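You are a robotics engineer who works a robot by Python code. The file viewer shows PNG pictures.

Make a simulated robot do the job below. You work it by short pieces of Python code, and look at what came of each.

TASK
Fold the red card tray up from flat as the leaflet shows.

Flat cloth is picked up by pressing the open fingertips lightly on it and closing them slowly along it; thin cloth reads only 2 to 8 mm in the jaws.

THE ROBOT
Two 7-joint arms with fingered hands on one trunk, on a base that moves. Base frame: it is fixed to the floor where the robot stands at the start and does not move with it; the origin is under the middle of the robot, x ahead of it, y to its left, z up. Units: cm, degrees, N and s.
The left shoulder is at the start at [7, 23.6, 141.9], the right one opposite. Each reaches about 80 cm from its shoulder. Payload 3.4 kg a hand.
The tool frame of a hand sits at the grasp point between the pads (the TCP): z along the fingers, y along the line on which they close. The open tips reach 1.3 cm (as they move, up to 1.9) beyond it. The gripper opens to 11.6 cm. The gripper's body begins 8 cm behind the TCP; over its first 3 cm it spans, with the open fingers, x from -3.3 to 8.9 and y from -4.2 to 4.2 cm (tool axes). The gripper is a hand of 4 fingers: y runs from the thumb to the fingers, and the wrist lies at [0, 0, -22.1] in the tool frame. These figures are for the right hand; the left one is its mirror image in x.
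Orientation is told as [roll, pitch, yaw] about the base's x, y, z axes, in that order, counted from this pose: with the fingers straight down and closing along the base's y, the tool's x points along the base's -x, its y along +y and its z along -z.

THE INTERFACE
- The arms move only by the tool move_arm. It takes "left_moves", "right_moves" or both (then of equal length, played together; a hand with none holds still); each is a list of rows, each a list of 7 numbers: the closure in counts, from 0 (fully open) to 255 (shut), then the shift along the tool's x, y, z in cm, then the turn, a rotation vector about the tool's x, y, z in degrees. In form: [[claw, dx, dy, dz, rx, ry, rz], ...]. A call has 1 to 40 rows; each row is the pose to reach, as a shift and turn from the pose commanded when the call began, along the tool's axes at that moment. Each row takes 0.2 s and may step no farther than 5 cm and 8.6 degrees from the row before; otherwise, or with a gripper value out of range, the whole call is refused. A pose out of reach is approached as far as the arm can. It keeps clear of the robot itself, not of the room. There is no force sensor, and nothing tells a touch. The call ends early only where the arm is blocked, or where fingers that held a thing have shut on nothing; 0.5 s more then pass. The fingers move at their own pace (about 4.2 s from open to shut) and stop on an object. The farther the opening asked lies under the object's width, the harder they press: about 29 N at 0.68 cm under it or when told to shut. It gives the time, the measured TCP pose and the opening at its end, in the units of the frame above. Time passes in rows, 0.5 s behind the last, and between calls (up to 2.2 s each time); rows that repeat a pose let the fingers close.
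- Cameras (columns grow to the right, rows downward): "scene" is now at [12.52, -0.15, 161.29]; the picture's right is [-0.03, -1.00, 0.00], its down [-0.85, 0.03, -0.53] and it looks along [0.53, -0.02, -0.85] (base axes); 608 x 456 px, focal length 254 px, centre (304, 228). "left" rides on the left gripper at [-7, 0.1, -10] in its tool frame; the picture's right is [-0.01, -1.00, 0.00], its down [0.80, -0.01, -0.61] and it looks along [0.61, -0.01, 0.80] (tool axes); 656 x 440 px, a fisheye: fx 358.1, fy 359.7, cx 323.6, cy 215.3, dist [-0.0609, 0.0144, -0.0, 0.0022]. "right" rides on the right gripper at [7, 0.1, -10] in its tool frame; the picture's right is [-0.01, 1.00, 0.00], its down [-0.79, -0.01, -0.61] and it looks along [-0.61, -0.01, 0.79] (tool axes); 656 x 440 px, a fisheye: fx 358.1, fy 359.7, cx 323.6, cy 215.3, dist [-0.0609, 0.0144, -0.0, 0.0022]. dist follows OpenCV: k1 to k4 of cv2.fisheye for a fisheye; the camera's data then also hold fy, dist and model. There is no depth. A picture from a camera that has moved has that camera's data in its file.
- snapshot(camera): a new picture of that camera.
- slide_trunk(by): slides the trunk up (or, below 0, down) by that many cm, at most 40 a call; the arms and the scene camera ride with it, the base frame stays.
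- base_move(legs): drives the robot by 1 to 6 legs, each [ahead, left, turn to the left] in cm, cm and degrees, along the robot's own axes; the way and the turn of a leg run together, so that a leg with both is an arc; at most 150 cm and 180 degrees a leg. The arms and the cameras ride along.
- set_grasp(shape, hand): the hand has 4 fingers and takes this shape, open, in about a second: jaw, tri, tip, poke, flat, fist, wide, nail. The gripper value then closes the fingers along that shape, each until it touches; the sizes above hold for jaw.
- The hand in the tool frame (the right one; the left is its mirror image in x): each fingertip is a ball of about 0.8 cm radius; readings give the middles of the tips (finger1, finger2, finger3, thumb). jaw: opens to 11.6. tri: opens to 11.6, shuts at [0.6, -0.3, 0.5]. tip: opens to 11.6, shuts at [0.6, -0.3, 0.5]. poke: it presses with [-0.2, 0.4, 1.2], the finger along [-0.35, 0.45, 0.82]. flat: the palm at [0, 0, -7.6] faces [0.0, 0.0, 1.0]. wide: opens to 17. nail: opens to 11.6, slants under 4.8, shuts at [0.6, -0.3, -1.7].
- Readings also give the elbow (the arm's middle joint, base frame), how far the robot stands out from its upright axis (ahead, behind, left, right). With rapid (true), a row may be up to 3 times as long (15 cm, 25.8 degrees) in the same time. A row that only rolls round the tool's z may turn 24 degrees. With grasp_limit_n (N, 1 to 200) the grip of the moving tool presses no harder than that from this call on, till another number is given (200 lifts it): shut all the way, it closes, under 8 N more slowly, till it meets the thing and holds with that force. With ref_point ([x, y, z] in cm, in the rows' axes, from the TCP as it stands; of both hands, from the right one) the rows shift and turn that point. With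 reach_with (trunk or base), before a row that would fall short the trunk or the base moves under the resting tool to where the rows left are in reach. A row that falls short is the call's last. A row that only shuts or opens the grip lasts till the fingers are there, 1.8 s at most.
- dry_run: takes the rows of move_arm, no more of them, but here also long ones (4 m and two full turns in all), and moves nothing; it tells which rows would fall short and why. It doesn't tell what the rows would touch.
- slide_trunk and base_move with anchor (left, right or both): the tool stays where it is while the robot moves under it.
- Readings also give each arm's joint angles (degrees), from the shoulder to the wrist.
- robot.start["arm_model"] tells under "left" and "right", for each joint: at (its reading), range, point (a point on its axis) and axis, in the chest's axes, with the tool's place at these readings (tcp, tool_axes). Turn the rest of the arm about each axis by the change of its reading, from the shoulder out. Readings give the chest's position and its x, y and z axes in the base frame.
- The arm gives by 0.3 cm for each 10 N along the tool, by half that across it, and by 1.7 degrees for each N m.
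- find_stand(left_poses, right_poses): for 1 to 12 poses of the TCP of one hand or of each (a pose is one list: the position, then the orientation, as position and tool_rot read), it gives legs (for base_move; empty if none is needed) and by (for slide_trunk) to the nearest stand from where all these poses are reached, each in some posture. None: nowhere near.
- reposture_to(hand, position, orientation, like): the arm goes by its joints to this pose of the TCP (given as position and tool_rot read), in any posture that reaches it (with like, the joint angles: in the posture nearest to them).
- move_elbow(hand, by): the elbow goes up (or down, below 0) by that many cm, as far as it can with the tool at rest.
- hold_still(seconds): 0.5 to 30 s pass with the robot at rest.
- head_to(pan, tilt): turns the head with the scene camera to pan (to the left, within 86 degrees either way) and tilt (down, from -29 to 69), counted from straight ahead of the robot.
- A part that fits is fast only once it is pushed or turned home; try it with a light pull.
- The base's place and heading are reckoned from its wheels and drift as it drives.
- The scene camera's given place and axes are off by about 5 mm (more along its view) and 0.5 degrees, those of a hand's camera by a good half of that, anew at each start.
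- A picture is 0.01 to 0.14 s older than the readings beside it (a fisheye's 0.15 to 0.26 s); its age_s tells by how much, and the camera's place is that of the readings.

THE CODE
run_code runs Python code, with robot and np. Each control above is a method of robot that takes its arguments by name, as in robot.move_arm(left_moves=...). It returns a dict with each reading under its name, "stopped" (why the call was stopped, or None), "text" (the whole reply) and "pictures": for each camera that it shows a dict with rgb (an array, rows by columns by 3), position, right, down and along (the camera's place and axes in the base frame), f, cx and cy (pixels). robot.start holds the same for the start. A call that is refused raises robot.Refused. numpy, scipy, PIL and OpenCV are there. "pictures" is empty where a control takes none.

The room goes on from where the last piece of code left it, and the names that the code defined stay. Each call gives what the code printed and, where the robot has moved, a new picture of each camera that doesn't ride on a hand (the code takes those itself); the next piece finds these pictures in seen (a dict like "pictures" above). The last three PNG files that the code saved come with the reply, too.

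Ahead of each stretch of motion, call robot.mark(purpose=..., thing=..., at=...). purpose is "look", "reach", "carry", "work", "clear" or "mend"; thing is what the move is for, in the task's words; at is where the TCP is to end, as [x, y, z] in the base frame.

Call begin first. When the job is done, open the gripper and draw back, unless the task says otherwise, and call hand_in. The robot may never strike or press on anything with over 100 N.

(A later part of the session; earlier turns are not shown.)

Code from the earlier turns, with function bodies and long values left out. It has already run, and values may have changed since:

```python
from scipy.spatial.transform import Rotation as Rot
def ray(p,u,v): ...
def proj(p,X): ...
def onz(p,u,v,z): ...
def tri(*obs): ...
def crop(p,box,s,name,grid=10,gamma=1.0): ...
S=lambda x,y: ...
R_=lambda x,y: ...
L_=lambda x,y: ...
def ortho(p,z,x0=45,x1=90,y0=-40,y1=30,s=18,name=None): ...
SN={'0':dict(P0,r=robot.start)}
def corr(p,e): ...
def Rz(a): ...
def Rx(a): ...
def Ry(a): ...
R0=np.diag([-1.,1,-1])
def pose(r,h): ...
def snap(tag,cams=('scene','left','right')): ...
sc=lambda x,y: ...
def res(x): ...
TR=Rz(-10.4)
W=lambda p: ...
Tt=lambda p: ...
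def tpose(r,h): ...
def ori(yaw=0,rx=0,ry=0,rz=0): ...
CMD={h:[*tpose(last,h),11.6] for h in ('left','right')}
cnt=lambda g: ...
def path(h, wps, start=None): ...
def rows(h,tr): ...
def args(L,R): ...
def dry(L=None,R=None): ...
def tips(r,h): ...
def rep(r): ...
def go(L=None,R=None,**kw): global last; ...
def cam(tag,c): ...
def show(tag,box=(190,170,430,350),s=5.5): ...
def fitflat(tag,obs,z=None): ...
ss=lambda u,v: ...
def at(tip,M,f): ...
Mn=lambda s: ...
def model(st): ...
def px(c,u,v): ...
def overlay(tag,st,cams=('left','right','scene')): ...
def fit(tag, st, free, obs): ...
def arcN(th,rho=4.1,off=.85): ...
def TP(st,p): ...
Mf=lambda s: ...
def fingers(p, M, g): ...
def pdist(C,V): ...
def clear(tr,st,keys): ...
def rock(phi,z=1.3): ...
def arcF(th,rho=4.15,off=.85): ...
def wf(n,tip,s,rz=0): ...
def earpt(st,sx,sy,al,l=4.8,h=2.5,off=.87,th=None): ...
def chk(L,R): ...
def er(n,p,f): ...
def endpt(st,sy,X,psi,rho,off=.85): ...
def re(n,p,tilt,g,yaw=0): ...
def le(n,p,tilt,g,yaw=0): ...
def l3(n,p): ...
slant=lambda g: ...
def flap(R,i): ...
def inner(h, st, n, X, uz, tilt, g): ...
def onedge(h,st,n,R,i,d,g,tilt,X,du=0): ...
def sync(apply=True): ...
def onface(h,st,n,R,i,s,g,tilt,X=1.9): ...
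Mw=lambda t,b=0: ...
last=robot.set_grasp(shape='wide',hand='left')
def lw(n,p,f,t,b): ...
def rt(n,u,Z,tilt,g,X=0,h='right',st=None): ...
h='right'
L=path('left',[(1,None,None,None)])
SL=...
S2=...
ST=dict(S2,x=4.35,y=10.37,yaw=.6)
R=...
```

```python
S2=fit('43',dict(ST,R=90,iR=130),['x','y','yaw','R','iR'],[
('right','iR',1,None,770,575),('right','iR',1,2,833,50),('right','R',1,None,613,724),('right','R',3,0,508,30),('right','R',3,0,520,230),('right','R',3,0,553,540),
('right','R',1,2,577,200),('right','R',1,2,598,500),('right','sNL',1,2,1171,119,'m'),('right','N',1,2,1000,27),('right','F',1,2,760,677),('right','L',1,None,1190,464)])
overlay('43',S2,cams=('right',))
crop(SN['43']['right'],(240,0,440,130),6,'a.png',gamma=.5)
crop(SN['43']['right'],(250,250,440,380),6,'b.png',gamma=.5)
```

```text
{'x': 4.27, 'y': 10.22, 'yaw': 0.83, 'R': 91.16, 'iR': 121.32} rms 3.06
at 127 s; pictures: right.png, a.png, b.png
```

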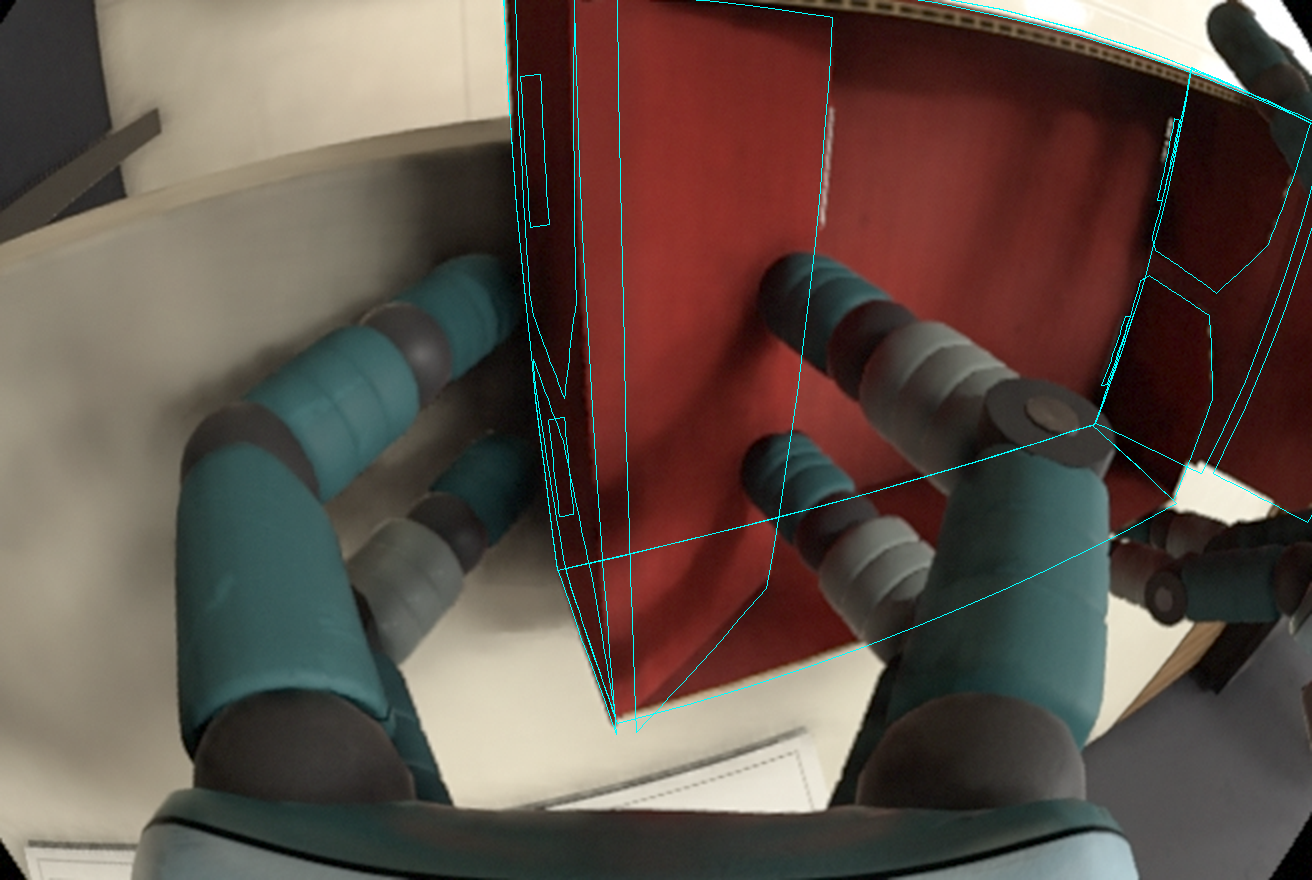

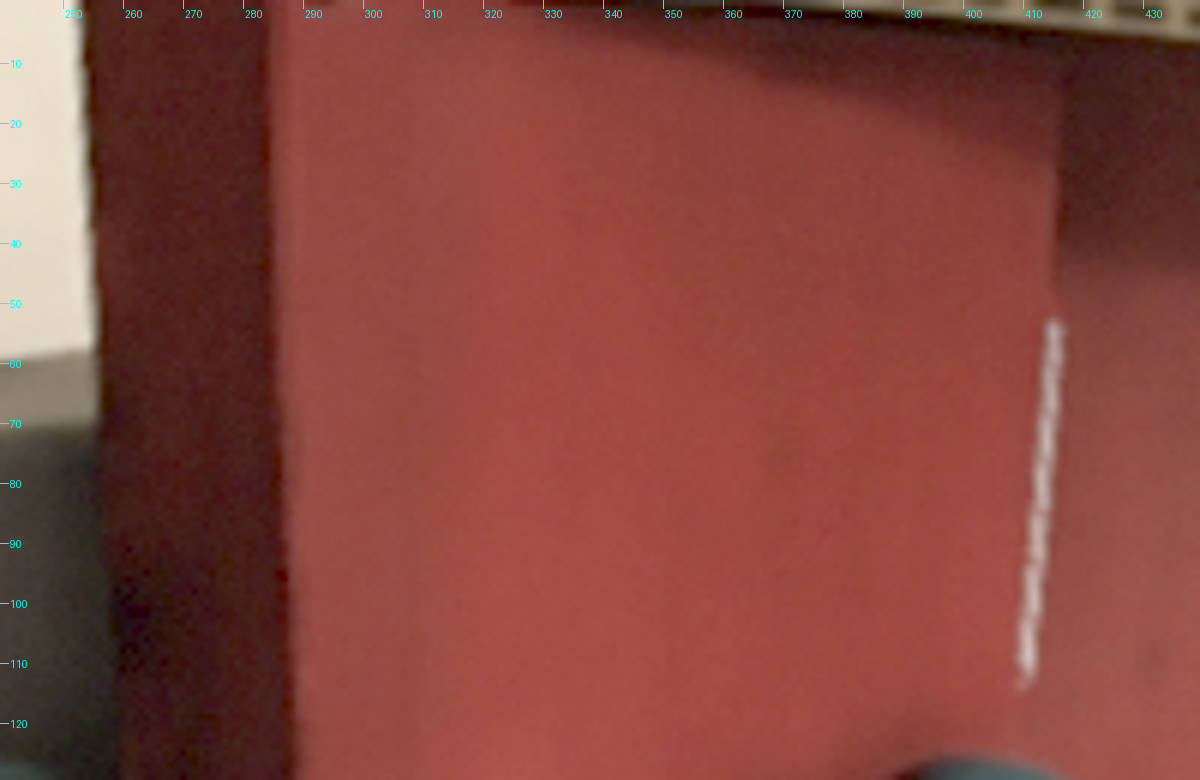

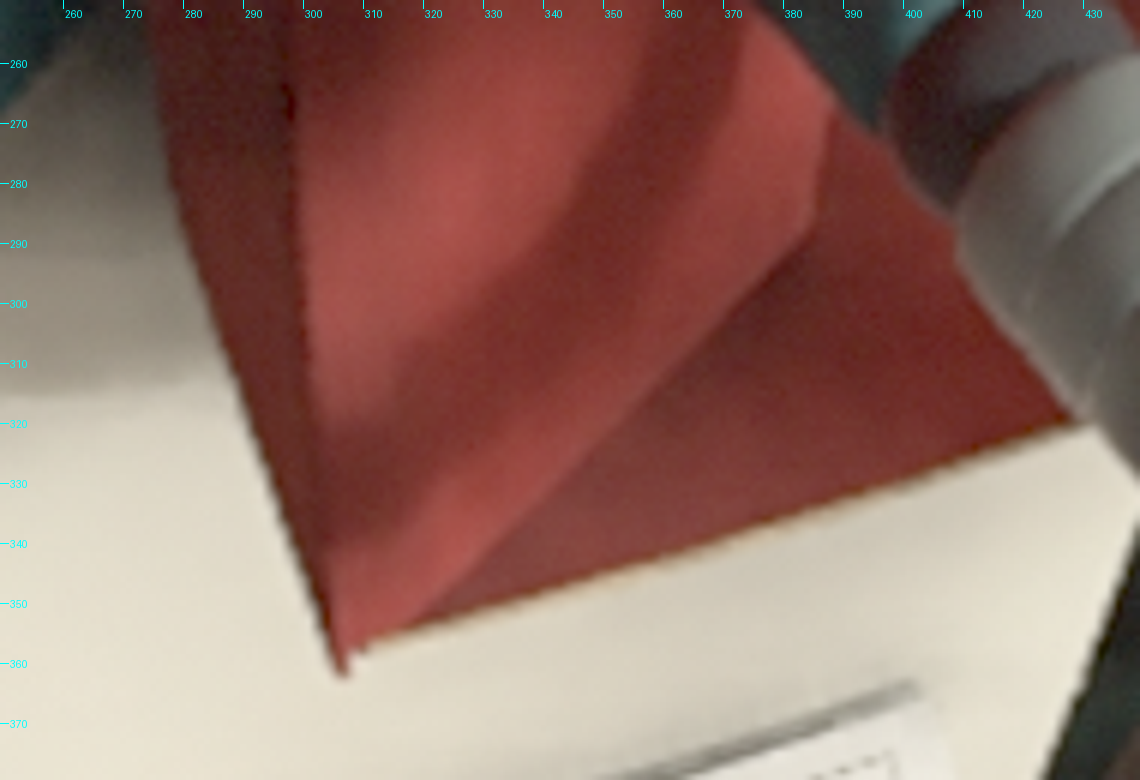

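```python
def pin(h,st,n,uo,Zi,tilt,g): return inner(h,st,n,1.9,(uo-(g+1.6)*np.cos(np.radians(tilt)),Zi),tilt,g)
R=path(h,[pin(h,ST,2,11.62,3.25,14,2.9),pin(h,ST,2,11.56,2.65,10,2.0),pin(h,ST,2,11.52,2.3,6,1.15),pin(h,ST,2,11.35,2.1,3,.3),(1,None,None,None)])
chk(L,R);print(np.round([w[0] for w in R],2))
robot.mark(purpose='work',thing='right inner wall and its tabs',at=W(R[-1][0]).tolist())
go(L,R,grasp_limit_n=15);show('44')
```

```text
left max step 0.0 0.0
right max step 0.36 2.0
hands apart [4.9, 5.1, 5.3, 5.1, 4.9, 4.7, 4.5, 4.4, 4.3, 4.3]
[[ 4.45  0.93  3.5 ]
 [ 4.45  0.82  3.16]
 [ 4.45  0.67  2.96]
 [ 4.45  0.5   2.8 ]
 [ 4.46  0.33  2.7 ]
 [ 4.46  0.17  2.62]
 [ 4.46  0.02  2.56]
 [ 4.46 -0.06  2.52]
 [ 4.46 -0.06  2.52]]
t 129.3 stopped None trunk [-73.5, 20.5]
left pos [ 4.31 17.59  3.88] err [-0.04 -0.2   0.02] rot err [-0.1  -0.    0.15] gap 16.01 elbow [-11.62  43.64  23.83] 
  J [33.5, 22.3, -61.7, 102.3, 40.0, -98.4, 63.5] 
  tips [[12.62, 15.94, 4.37], [12.57, 19.72, 4.34], [-3.93, 19.22, 4.42], [-4.22, 15.49, 4.56]] 
  tool [[-1.88, 8.27, -0.48], [1.9, 8.32, -0.46], [1.86, -8.19, -0.54], [-1.86, -8.58, -0.67]]
right pos [4.38 0.06 2.84] err [-0.08  0.11  0.32] rot err [ 0.4 -0.2  0. ] gap 1.99 elbow [-14.61 -25.11  24.2 ] 
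  J [26.4, 34.0, -54.1, 108.0, 42.9, -92.3, -35.3] 
  tips [[2.5, 1.4, 2.57], [6.36, 1.51, 2.78], [6.35, -1.09, 2.47], [2.42, -1.23, 2.53]] 
  tool [[1.87, 1.35, 0.35], [-1.99, 1.43, 0.15], [-1.95, -1.19, 0.31], [1.98, -1.28, 0.23]]
at 129 s; pictures: scene, left.png, right.png, scene.png
```

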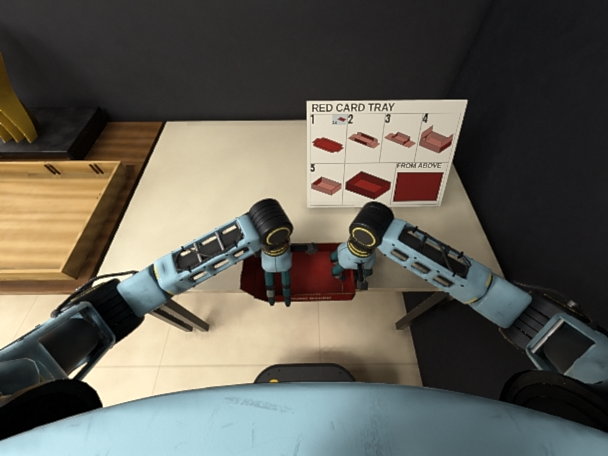

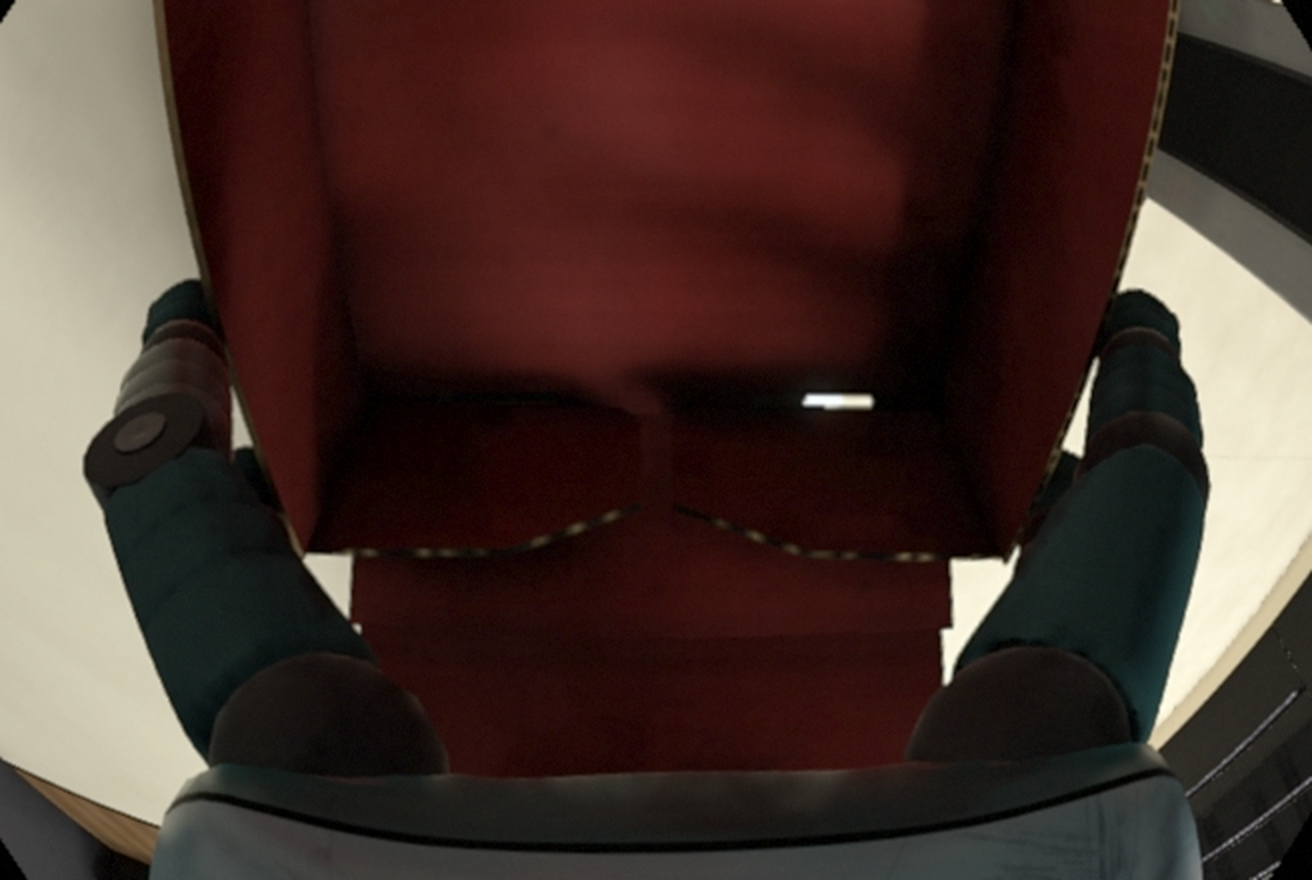

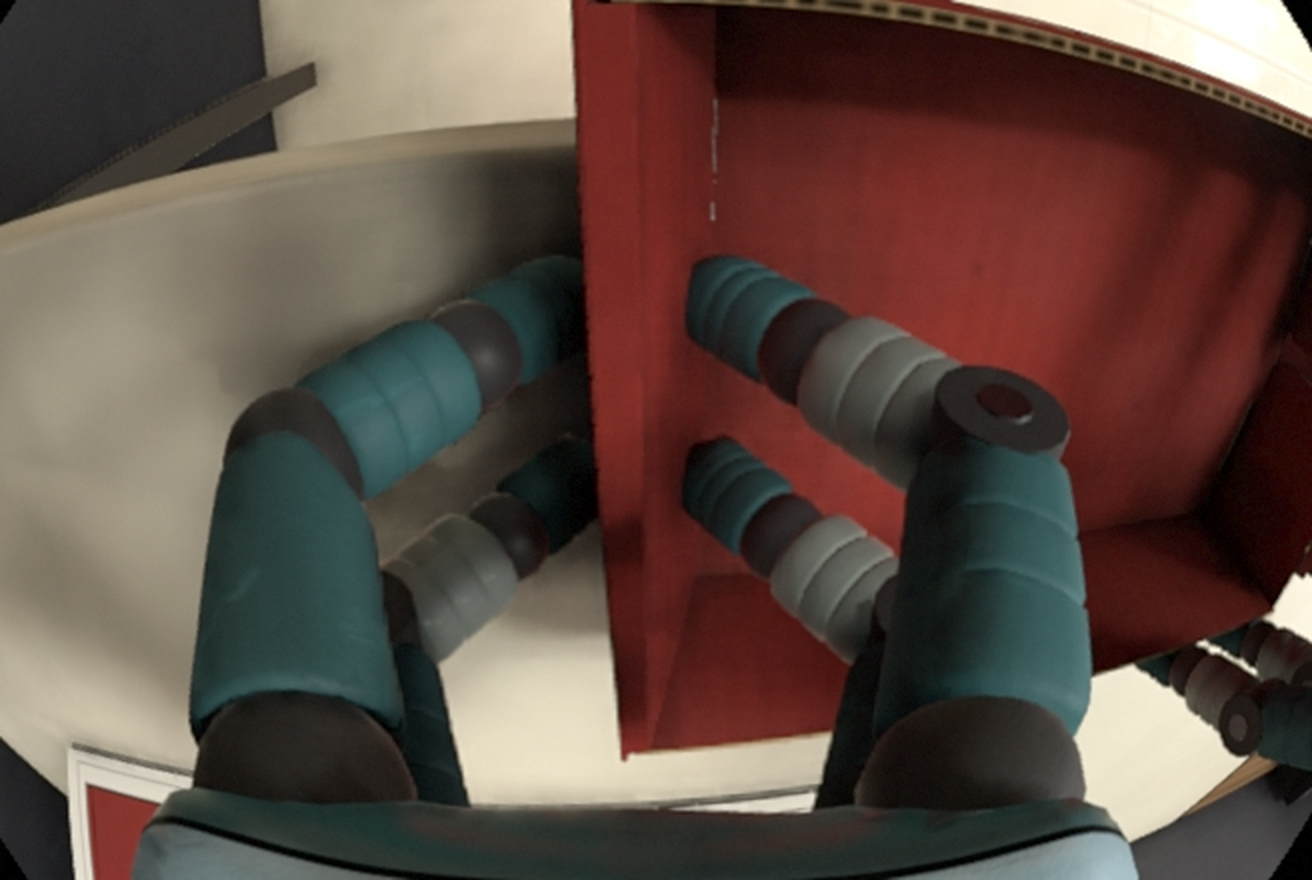

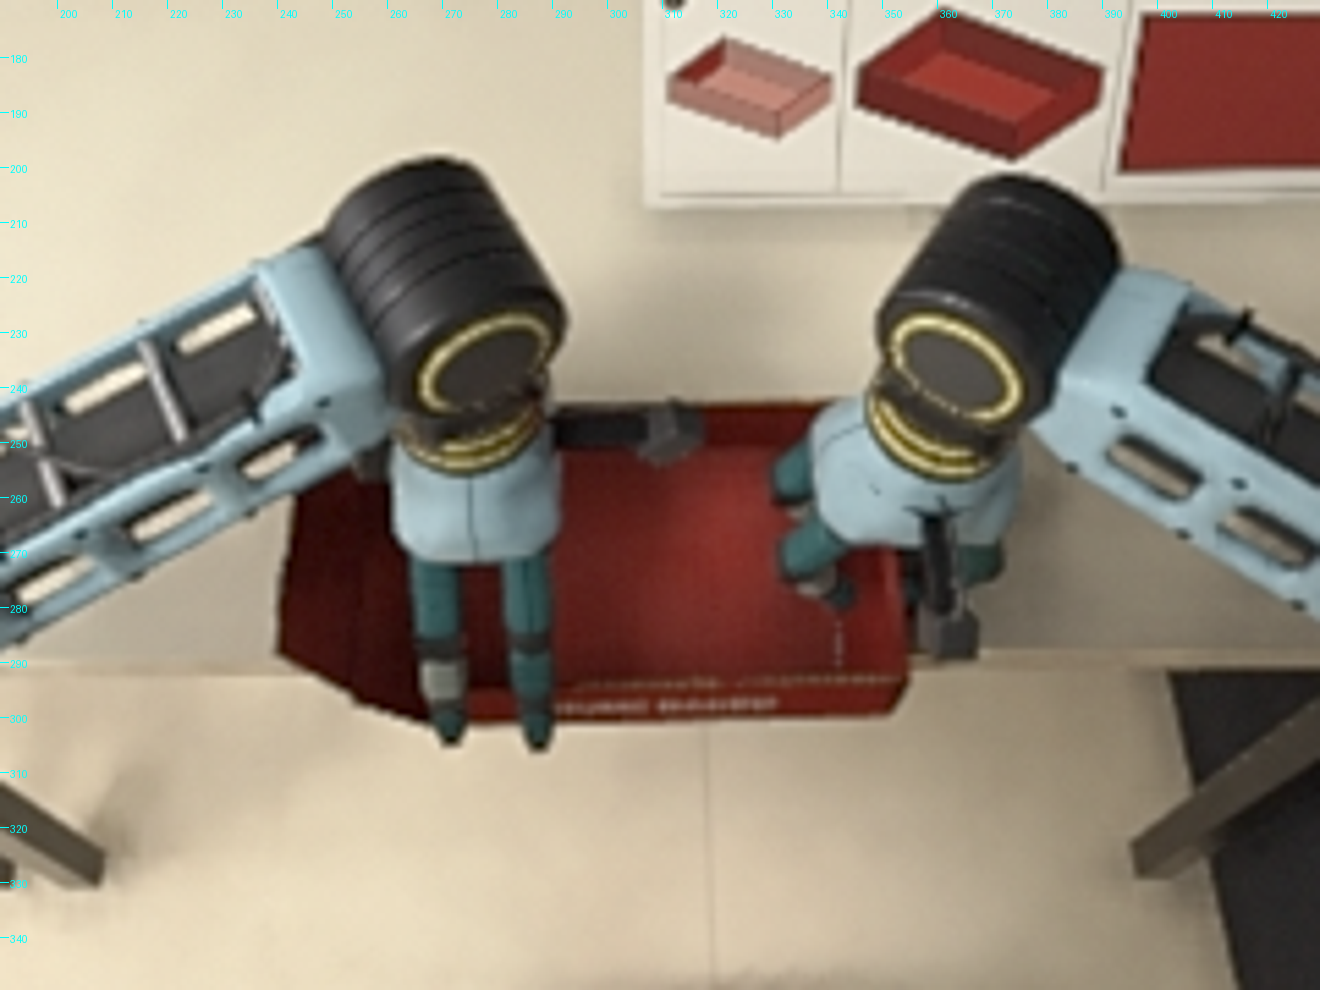

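```python
q=cam('44','right')
def oz(q,u,v,z):
    o,d=ray(q,u/2-.5,v/2-.5);return o+d*(z-o[2])/d[2]
print('tab',oz(q,715,100,.4),oz(q,713,218,.4),'corner',oz(q,692,577,.5))
print('spine out',oz(q,576,100,5.65),oz(q,600,520,5.65),'spine in',oz(q,638,100,5.65),oz(q,645,520,5.65))
crop(SN['44']['right'],(260,0,400,180),6,'a.png',gamma=.6)
crop(SN['44']['right'],(260,200,400,390),6,'b.png',gamma=.6)
print(last['text'])
```

```text
tab [-0.35  1.57  0.4 ] [1.89 1.61 0.4 ] corner [11.41  1.6   0.5 ]
spine out [-1.35 -0.62  5.65] [ 4.16 -0.56  5.65] spine in [-1.33 -0.02  5.65] [4.19 0.05 5.65]
clock: 129.3
left_position: [61.77, 16.76, 81.66]
left_tool_rot: [0.0, -0.1, -98.8]
left_finger_gap: 16.01
left_shape: wide
left_fingertips: [[-1.88, 8.27, -0.48], [1.9, 8.32, -0.46], [1.86, -8.19, -0.54], [-1.86, -8.58, -0.67]]
left_joint angles: [33.5, 22.3, -61.7, 102.3, 40.0, -98.4, 63.5]
left_elbow: [50.81, 45.26, 101.61]
right_position: [58.68, -0.5, 80.62]
right_tool_rot: [3.4, -0.2, -9.8]
right_finger_gap: 1.99
right_shape: jaw
right_fingertips: [[1.87, 1.35, 0.35], [-1.99, 1.43, 0.15], [-1.95, -1.19, 0.31], [1.98, -1.28, 0.23]]
right_joint angles: [26.4, 34.0, -54.1, 108.0, 42.9, -92.3, -35.3]
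right_elbow: [35.46, -21.82, 101.98]
left joints allow a turn about the tool's z of: [250.0, -140.0]
right joints allow a turn about the tool's z of: [210.0, -150.0]
trunk travel left (down, up): [-73.5, 20.5]
robot x, y, heading: [22.84, 17.8, -9.9]
stands out: [47.9, 26.3, 38.5, 44.3]
chest position: [23.18, 17.82, 122.86]
chest axes: [[0.985, -0.1726, -0.0013], [0.1726, 0.985, -0.0001], [0.0013, -0.0001, 1.0]]
head pan, tilt: [-1.7, 57.7]
at 129 s; pictures: a.png, b.png
```

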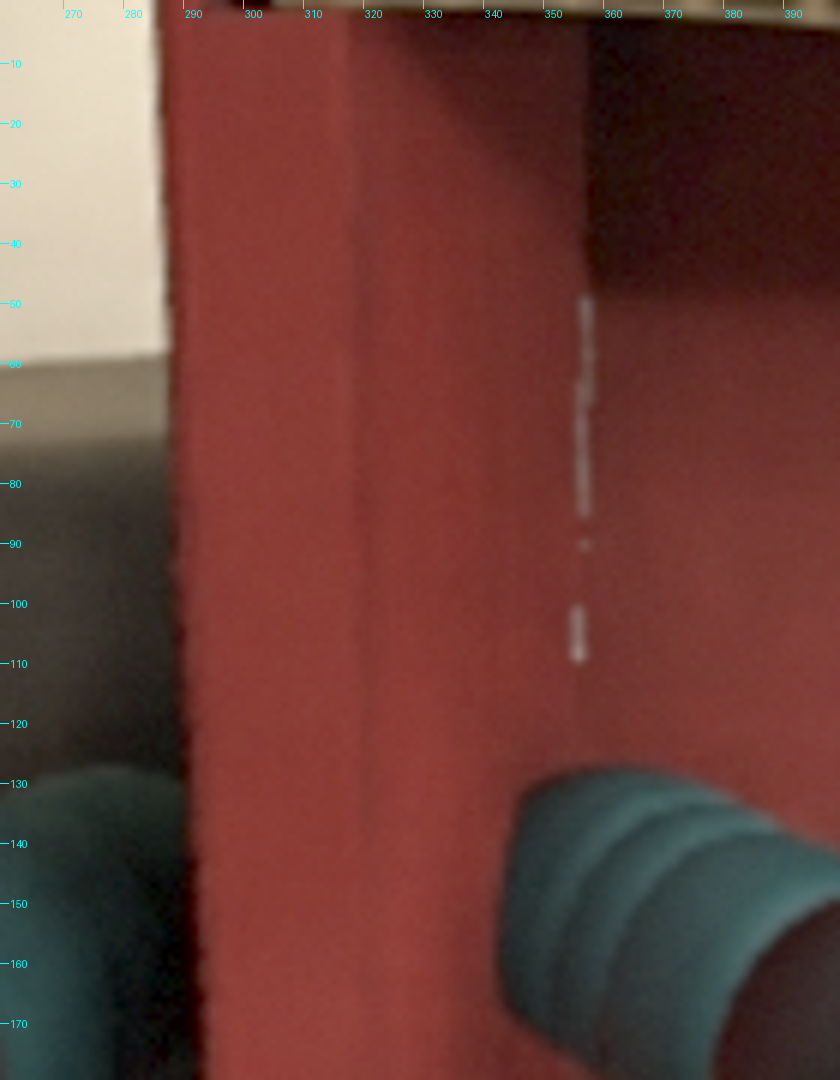

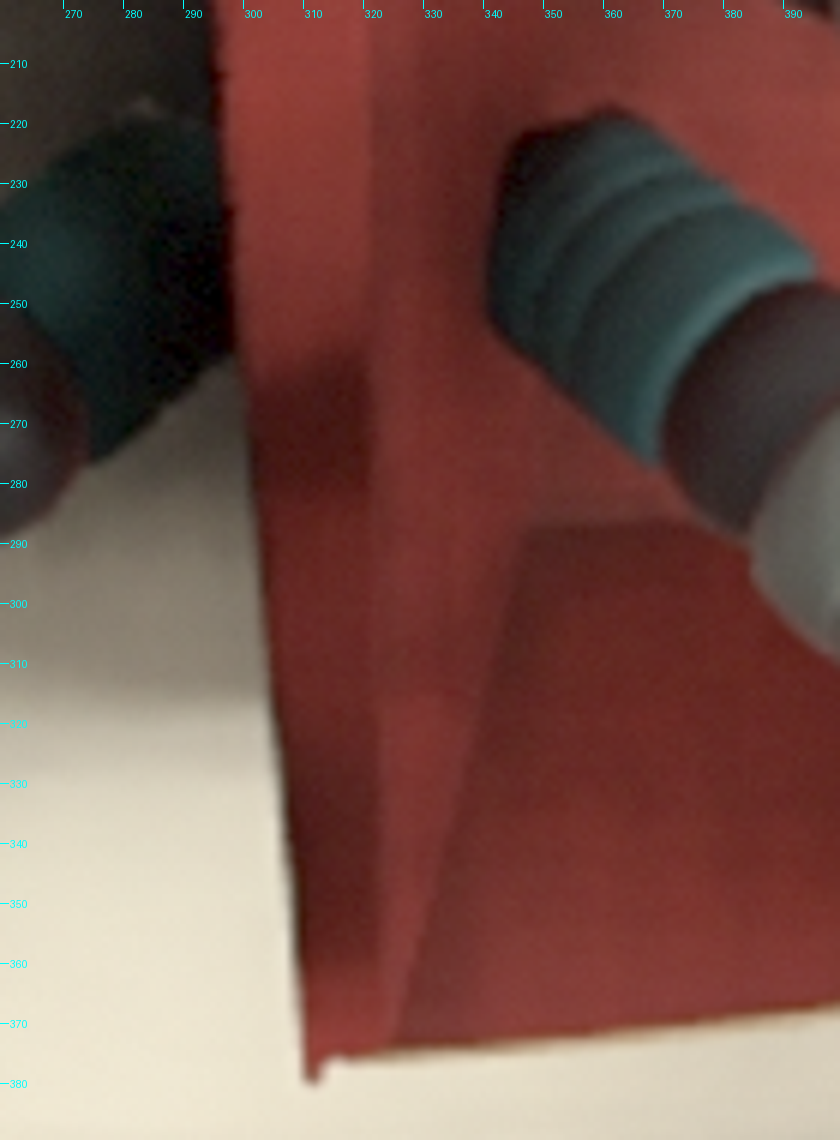

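```python
p=np.array([4.44,-.2,3.15])
R=path(h,[(4,p,ori(0,9,0,.6),None),(1,None,None,None)])
robot.mark(purpose='work',thing='right inner wall and its tabs',at=W(p).tolist())
go(L,R);show('45')
```

```text
t 130.6 stopped None trunk [-73.5, 20.5]
left pos [ 4.32 17.64  3.9 ] err [-0.03 -0.15  0.04] rot err [-0.1  -0.1   0.15] gap 16.02 elbow [-11.59  43.7   23.98] 
  J [33.4, 22.6, -61.6, 102.6, 40.0, -98.3, 63.6] 
  tips [[12.63, 16.0, 4.4], [12.58, 19.78, 4.37], [-4.09, 19.34, 4.32], [-4.34, 15.47, 4.58]] 
  tool [[-1.88, 8.27, -0.48], [1.9, 8.32, -0.46], [1.93, -8.35, -0.44], [-1.93, -8.71, -0.69]]
right pos [ 4.48 -0.34  3.08] err [ 0.04 -0.14 -0.07] rot err [ 0.2 -0.1  0.1] gap 1.61 elbow [-15.99 -26.64  24.43] 
  J [23.7, 37.4, -50.7, 109.8, 47.2, -87.2, -38.1] 
  tips [[2.59, 0.56, 3.05], [6.37, 0.56, 3.17], [6.38, -1.17, 2.83], [2.57, -1.27, 2.9]] 
  tool [[1.87, 0.91, 0.18], [-1.91, 0.88, 0.06], [-1.89, -0.88, 0.12], [1.92, -0.92, 0.03]]
at 131 s; pictures: scene, left.png, right.png, scene.png
```

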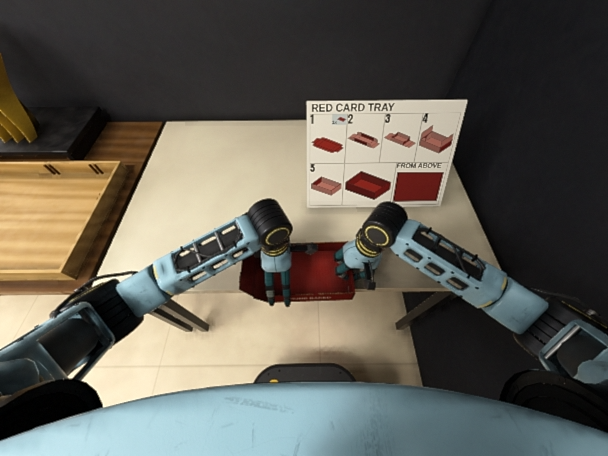

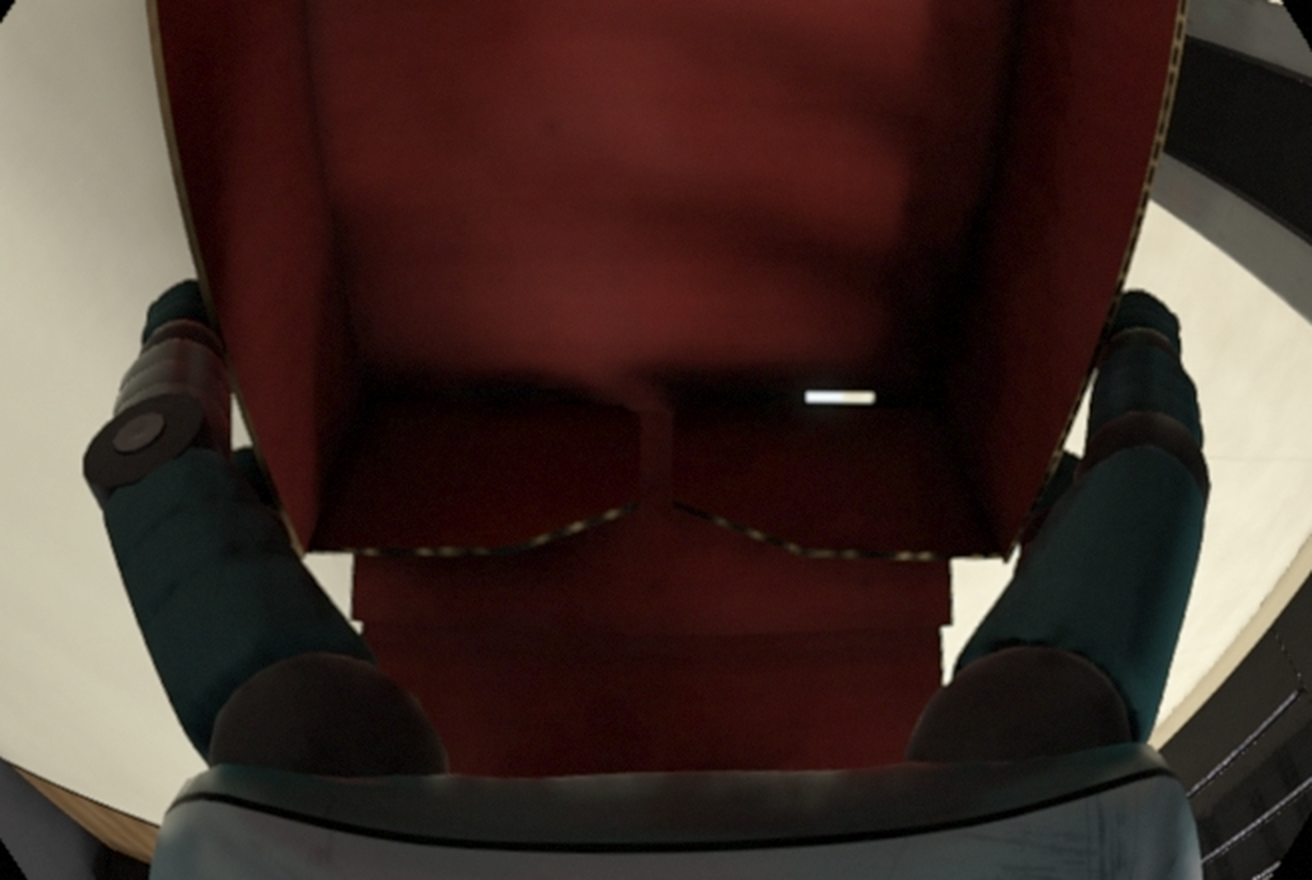

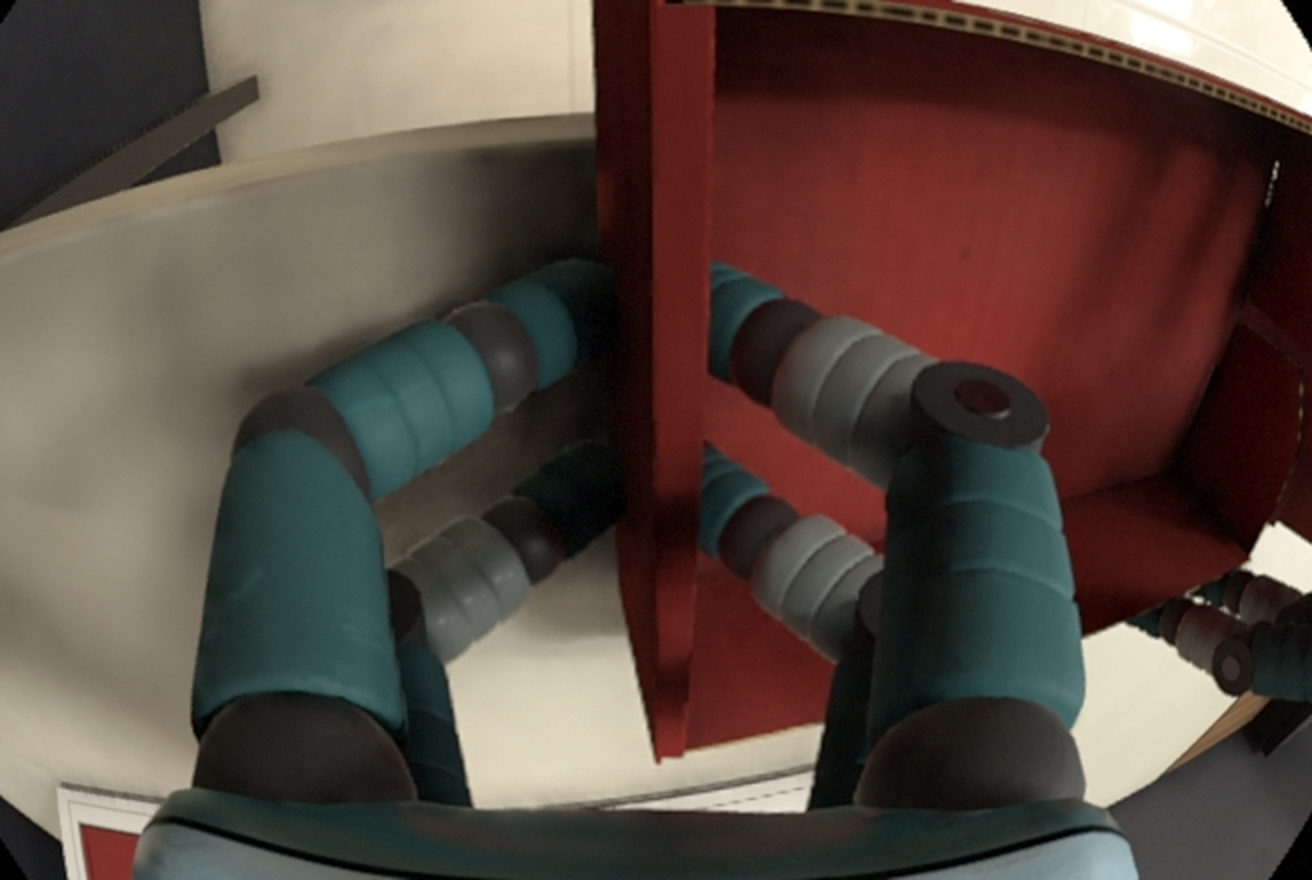

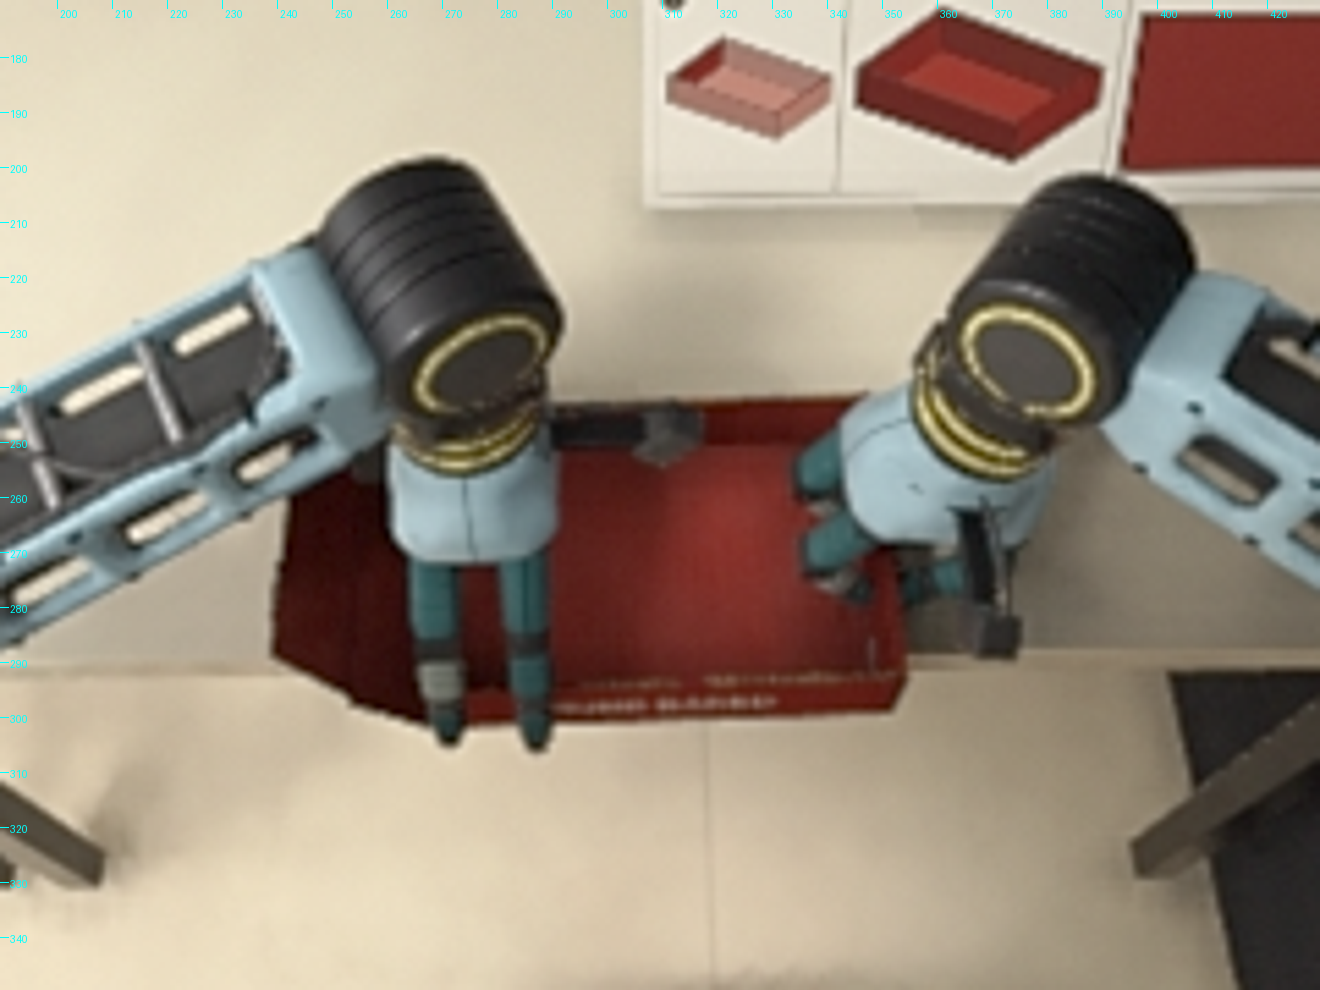

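```python
print([k for k in last.keys()])
p=np.array([4.44,-.2,2.45])
R=path(h,[(4,p,ori(0,-1,0,.6),None)])
chk(L,R)
robot.mark(purpose='work',thing='right inner wall and its tabs',at=W(p).tolist())
go(L,R);show('46')
```

```text
['stopped', 'text', 'clock', 'left_position', 'left_tool_rot', 'left_finger_gap', 'left_shape', 'left_fingertips', 'left_joint angles', 'left_elbow', 'right_position', 'right_tool_rot', 'right_finger_gap', 'right_shape', 'right_fingertips', 'right_joint angles', 'right_elbow', "left joints allow a turn about the tool's z of", "right joints allow a turn about the tool's z of", 'trunk travel left (down, up)', 'robot x, y, heading', 'stands out', 'chest position', 'chest axes', 'head pan, tilt', 'pictures']
left max step 0.0 0.0
right max step 0.24 2.5
hands apart [5.4, 5.0, 4.5, 4.1, 3.7]
t 132.1 stopped None trunk [-73.5, 20.5]
left pos [ 4.31 17.59  3.87] err [-0.04 -0.2   0.01] rot err [ 0.   -0.1   0.15] gap 16.01 elbow [-11.59  43.7   23.98] 
  J [33.5, 22.4, -61.7, 102.4, 39.9, -98.4, 63.6] 
  tips [[12.62, 15.94, 4.37], [12.57, 19.72, 4.35], [-4.1, 19.29, 4.3], [-4.35, 15.42, 4.55]] 
  tool [[-1.88, 8.27, -0.48], [1.9, 8.32, -0.46], [1.93, -8.35, -0.44], [-1.93, -8.71, -0.69]]
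right pos [ 4.54 -0.18  2.51] err [0.1  0.02 0.06] rot err [ 0.5 -0.1 -0.1] gap 1.61 elbow [-13.92 -24.33  24.05] 
  J [28.0, 32.2, -56.4, 106.8, 40.4, -95.6, -33.8] 
  tips [[2.6, 0.63, 2.38], [6.44, 0.72, 2.45], [6.44, -1.04, 2.4], [2.65, -1.17, 2.41]] 
  tool [[1.93, 0.83, 0.12], [-1.91, 0.88, 0.06], [-1.89, -0.88, 0.12], [1.9, -0.97, 0.11]]
at 132 s; pictures: scene, left.png, right.png, scene.png
```

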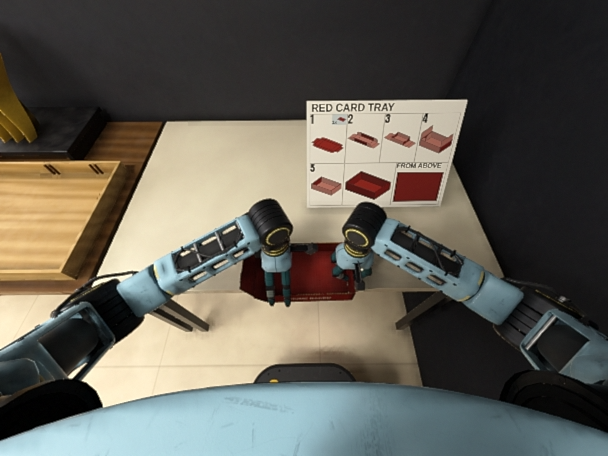

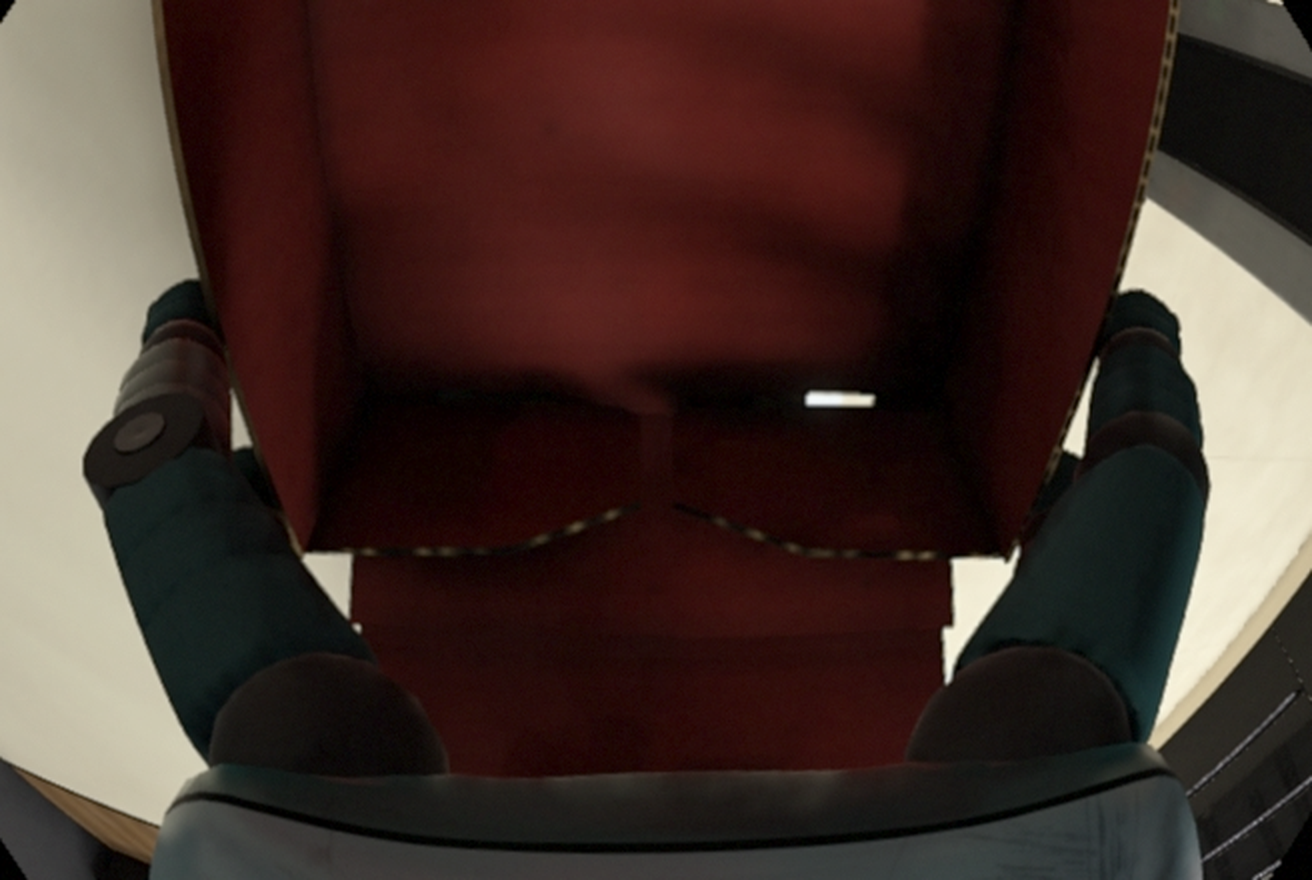

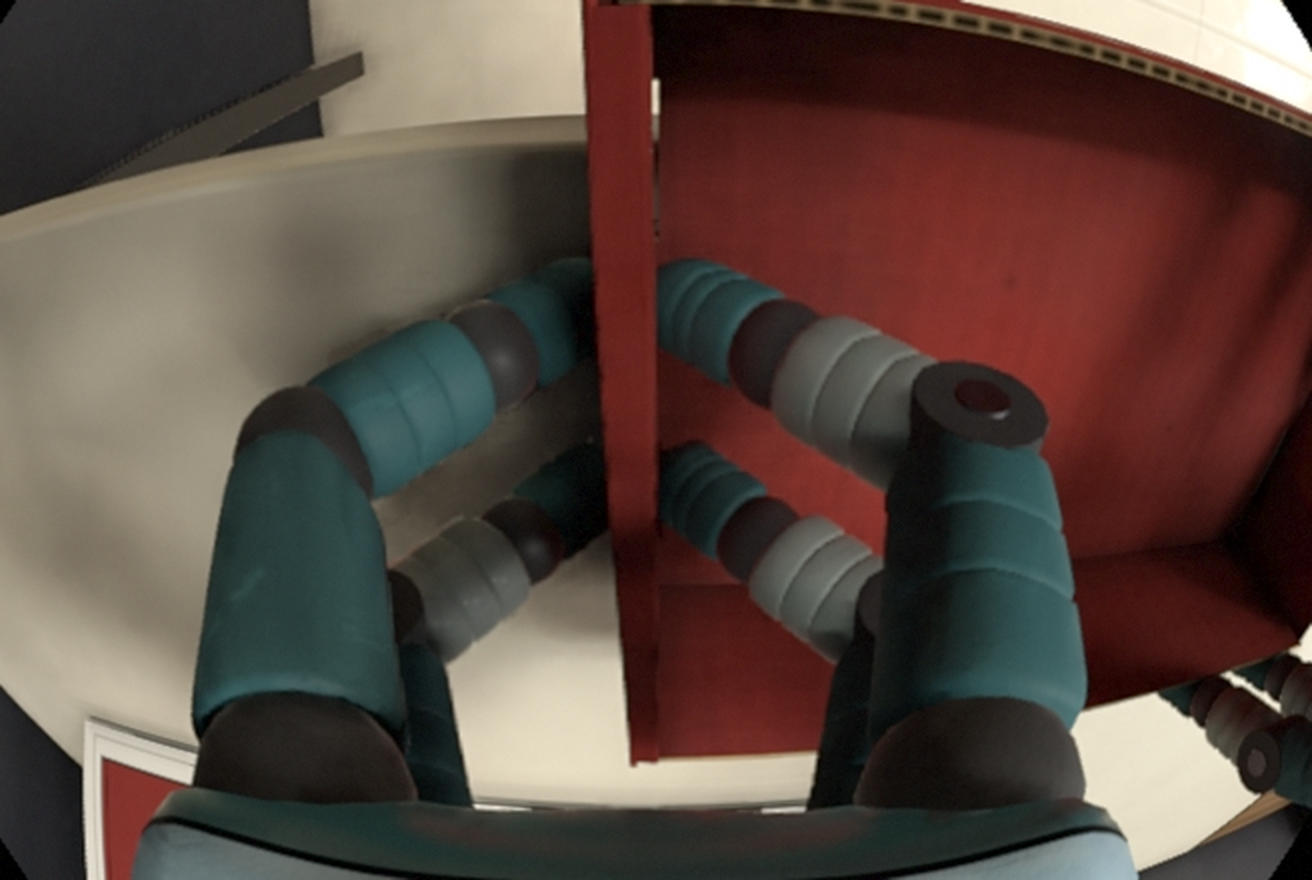

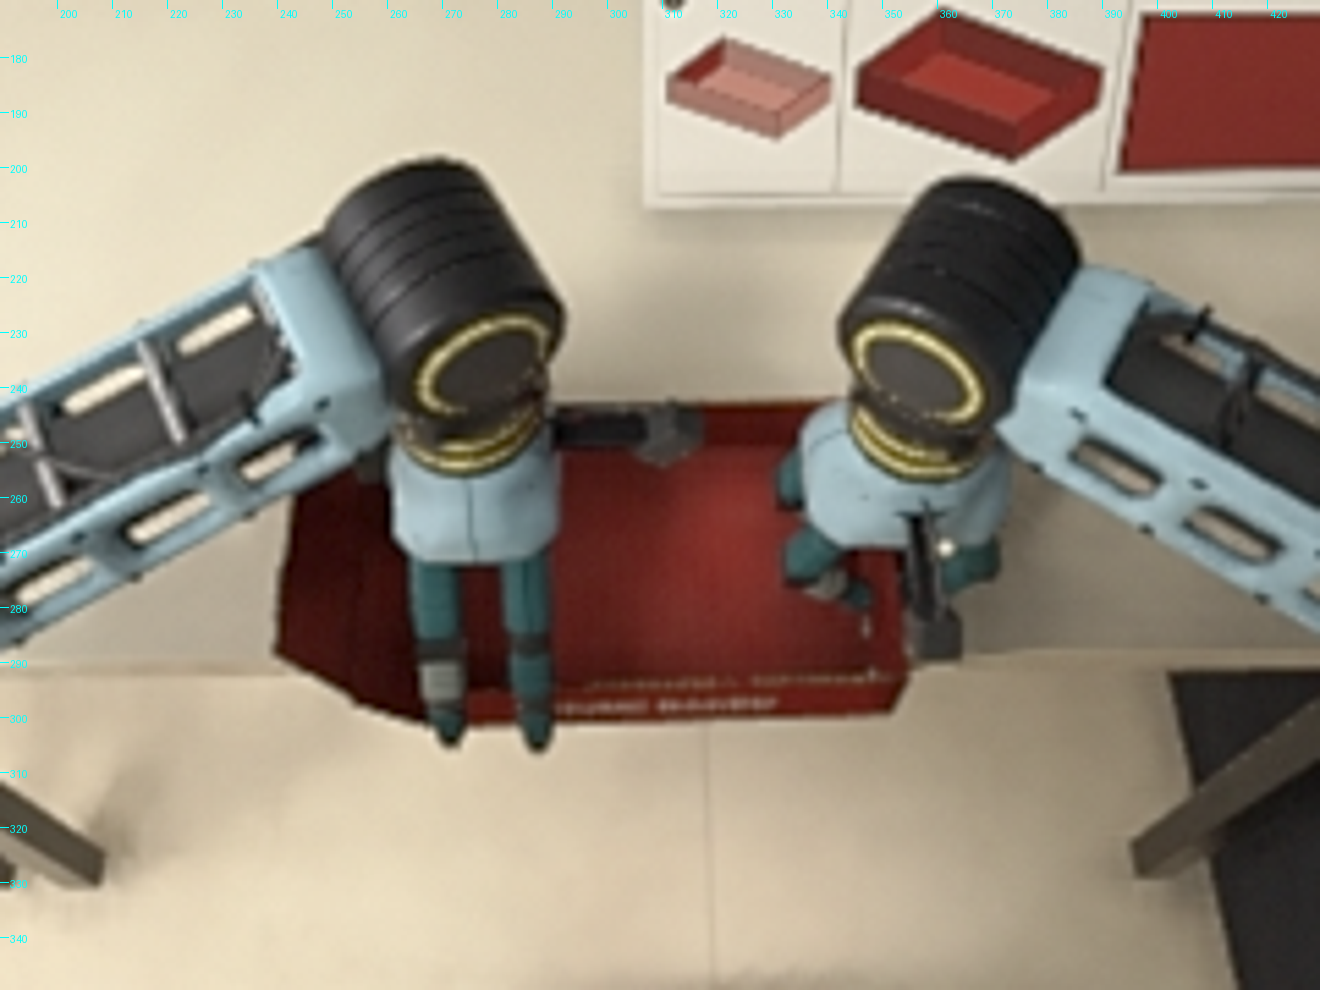

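```python
print([j['range'] for j in robot.start['arm_model']['left']['joints']] if 'joints' in robot.start['arm_model']['left'] else robot.start['arm_model']['left'])
D=np.array([7.0,-8.5,0]);up=np.array([0,0,.7])
pl,pr=CMD['left'][0].copy(),CMD['right'][0].copy()
L=path('left',[(2,pl+up+.08*D,None,None),(5,pl+up+.92*D,None,None),(3,pl+D,None,None)])
R=path('right',[(2,pr+up+.08*D,None,None),(5,pr+up+.92*D,None,None),(3,pr+D-[0,0,.45],ori(0,-3,0,.6),None)])
chk(L,R);r=dry(L,R)
def pose(w):
    Mb=TR@w[2];return W(w[1]).tolist()+Rot.from_matrix(Mb@R0.T).as_euler('xyz',degrees=True).tolist()
S3=dict(ST,x=ST['x']+7,y=10.2-8.5)
print(pose((0,CMD['right'][0],CMD['right'][1])))
print(robot.find_stand(left_poses=[pose(onedge('left',S3,1,55,5,2,3.8,24,1.9,du=1.2)),pose(onface('left',S3,1,90,90,3.7,3.8,17)),pose(pin('left',S3,1,11.3,2.4,0,.3))],
 right_poses=[pose((0,TP(S3,(0,-7,3.9)),ori(90,0,0,.6))),pose((0,TP(S3,(0,-7,9)),ori(90,0,0,.6))),pose((0,TP(S3,(0,-3,1.3)),ori(0,0,0,.6)))])['text'])
```

```text
{'at': [40.87, 41.16, -46.11, 91.48, 55.18, -96.23, 124.22], 'range': [[-66.0, 170.0], [-23.0, 147.0], [-147.0, 147.0], [2.0, 144.0], [-164.0, 164.0], [-115.0, 115.0], [-172.0, 172.0]], 'point': [[6.64, 16.87, 0.03], [6.64, 23.56, 0.04], [10.69, 28.96, -4.62], [22.54, 40.01, -15.21], [32.0, 36.42, -15.75], [48.95, 24.88, -13.45], [48.97, 24.88, -18.95]], 'axis': [[0.0, -1.0, -0.0004], [0.7545, -0.0002, 0.6563], [-0.4941, -0.6584, 0.5678], [-0.2442, -0.5216, -0.8175], [-0.8214, 0.5594, -0.1116], [-0.5627, -0.8267, -0.0028], [-0.0041, -0.0006, 1.0]], 'slides': [False, False, False, False, False, False, False], 'tcp': [49.04, 24.89, -35.59], 'tool_axes': [[-1.0, 0.0004, -0.0041], [0.0004, 1.0, 0.0006], [0.0041, 0.0006, -1.0]]}
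left max step 2.47 0.0
right max step 2.47 0.67
hands apart [3.7, 3.7, 3.7, 3.7, 3.7, 3.7, 3.7, 3.7, 3.6, 3.6, 3.5]
DRY every row is in reach
left fingertips at the last pose, as now bent (base frame): [[75.0, 4.2, 82.1], [75.6, 7.9, 82.1], [59.2, 10.5, 82.2], [58.2, 6.8, 82.4]]
right fingertips at the last pose, as now bent (base frame): [[62.4, -9.4, 79.6], [66.1, -9.9, 79.6], [65.8, -11.7, 79.7], [62.1, -11.1, 79.7]]
[58.69054782645284, -0.7624498413948545, 80.22810118591225, -1.0000000000000007, 0.0, -9.8]
legs: []
by: -10.0
at 132 s; pictures: scene
```

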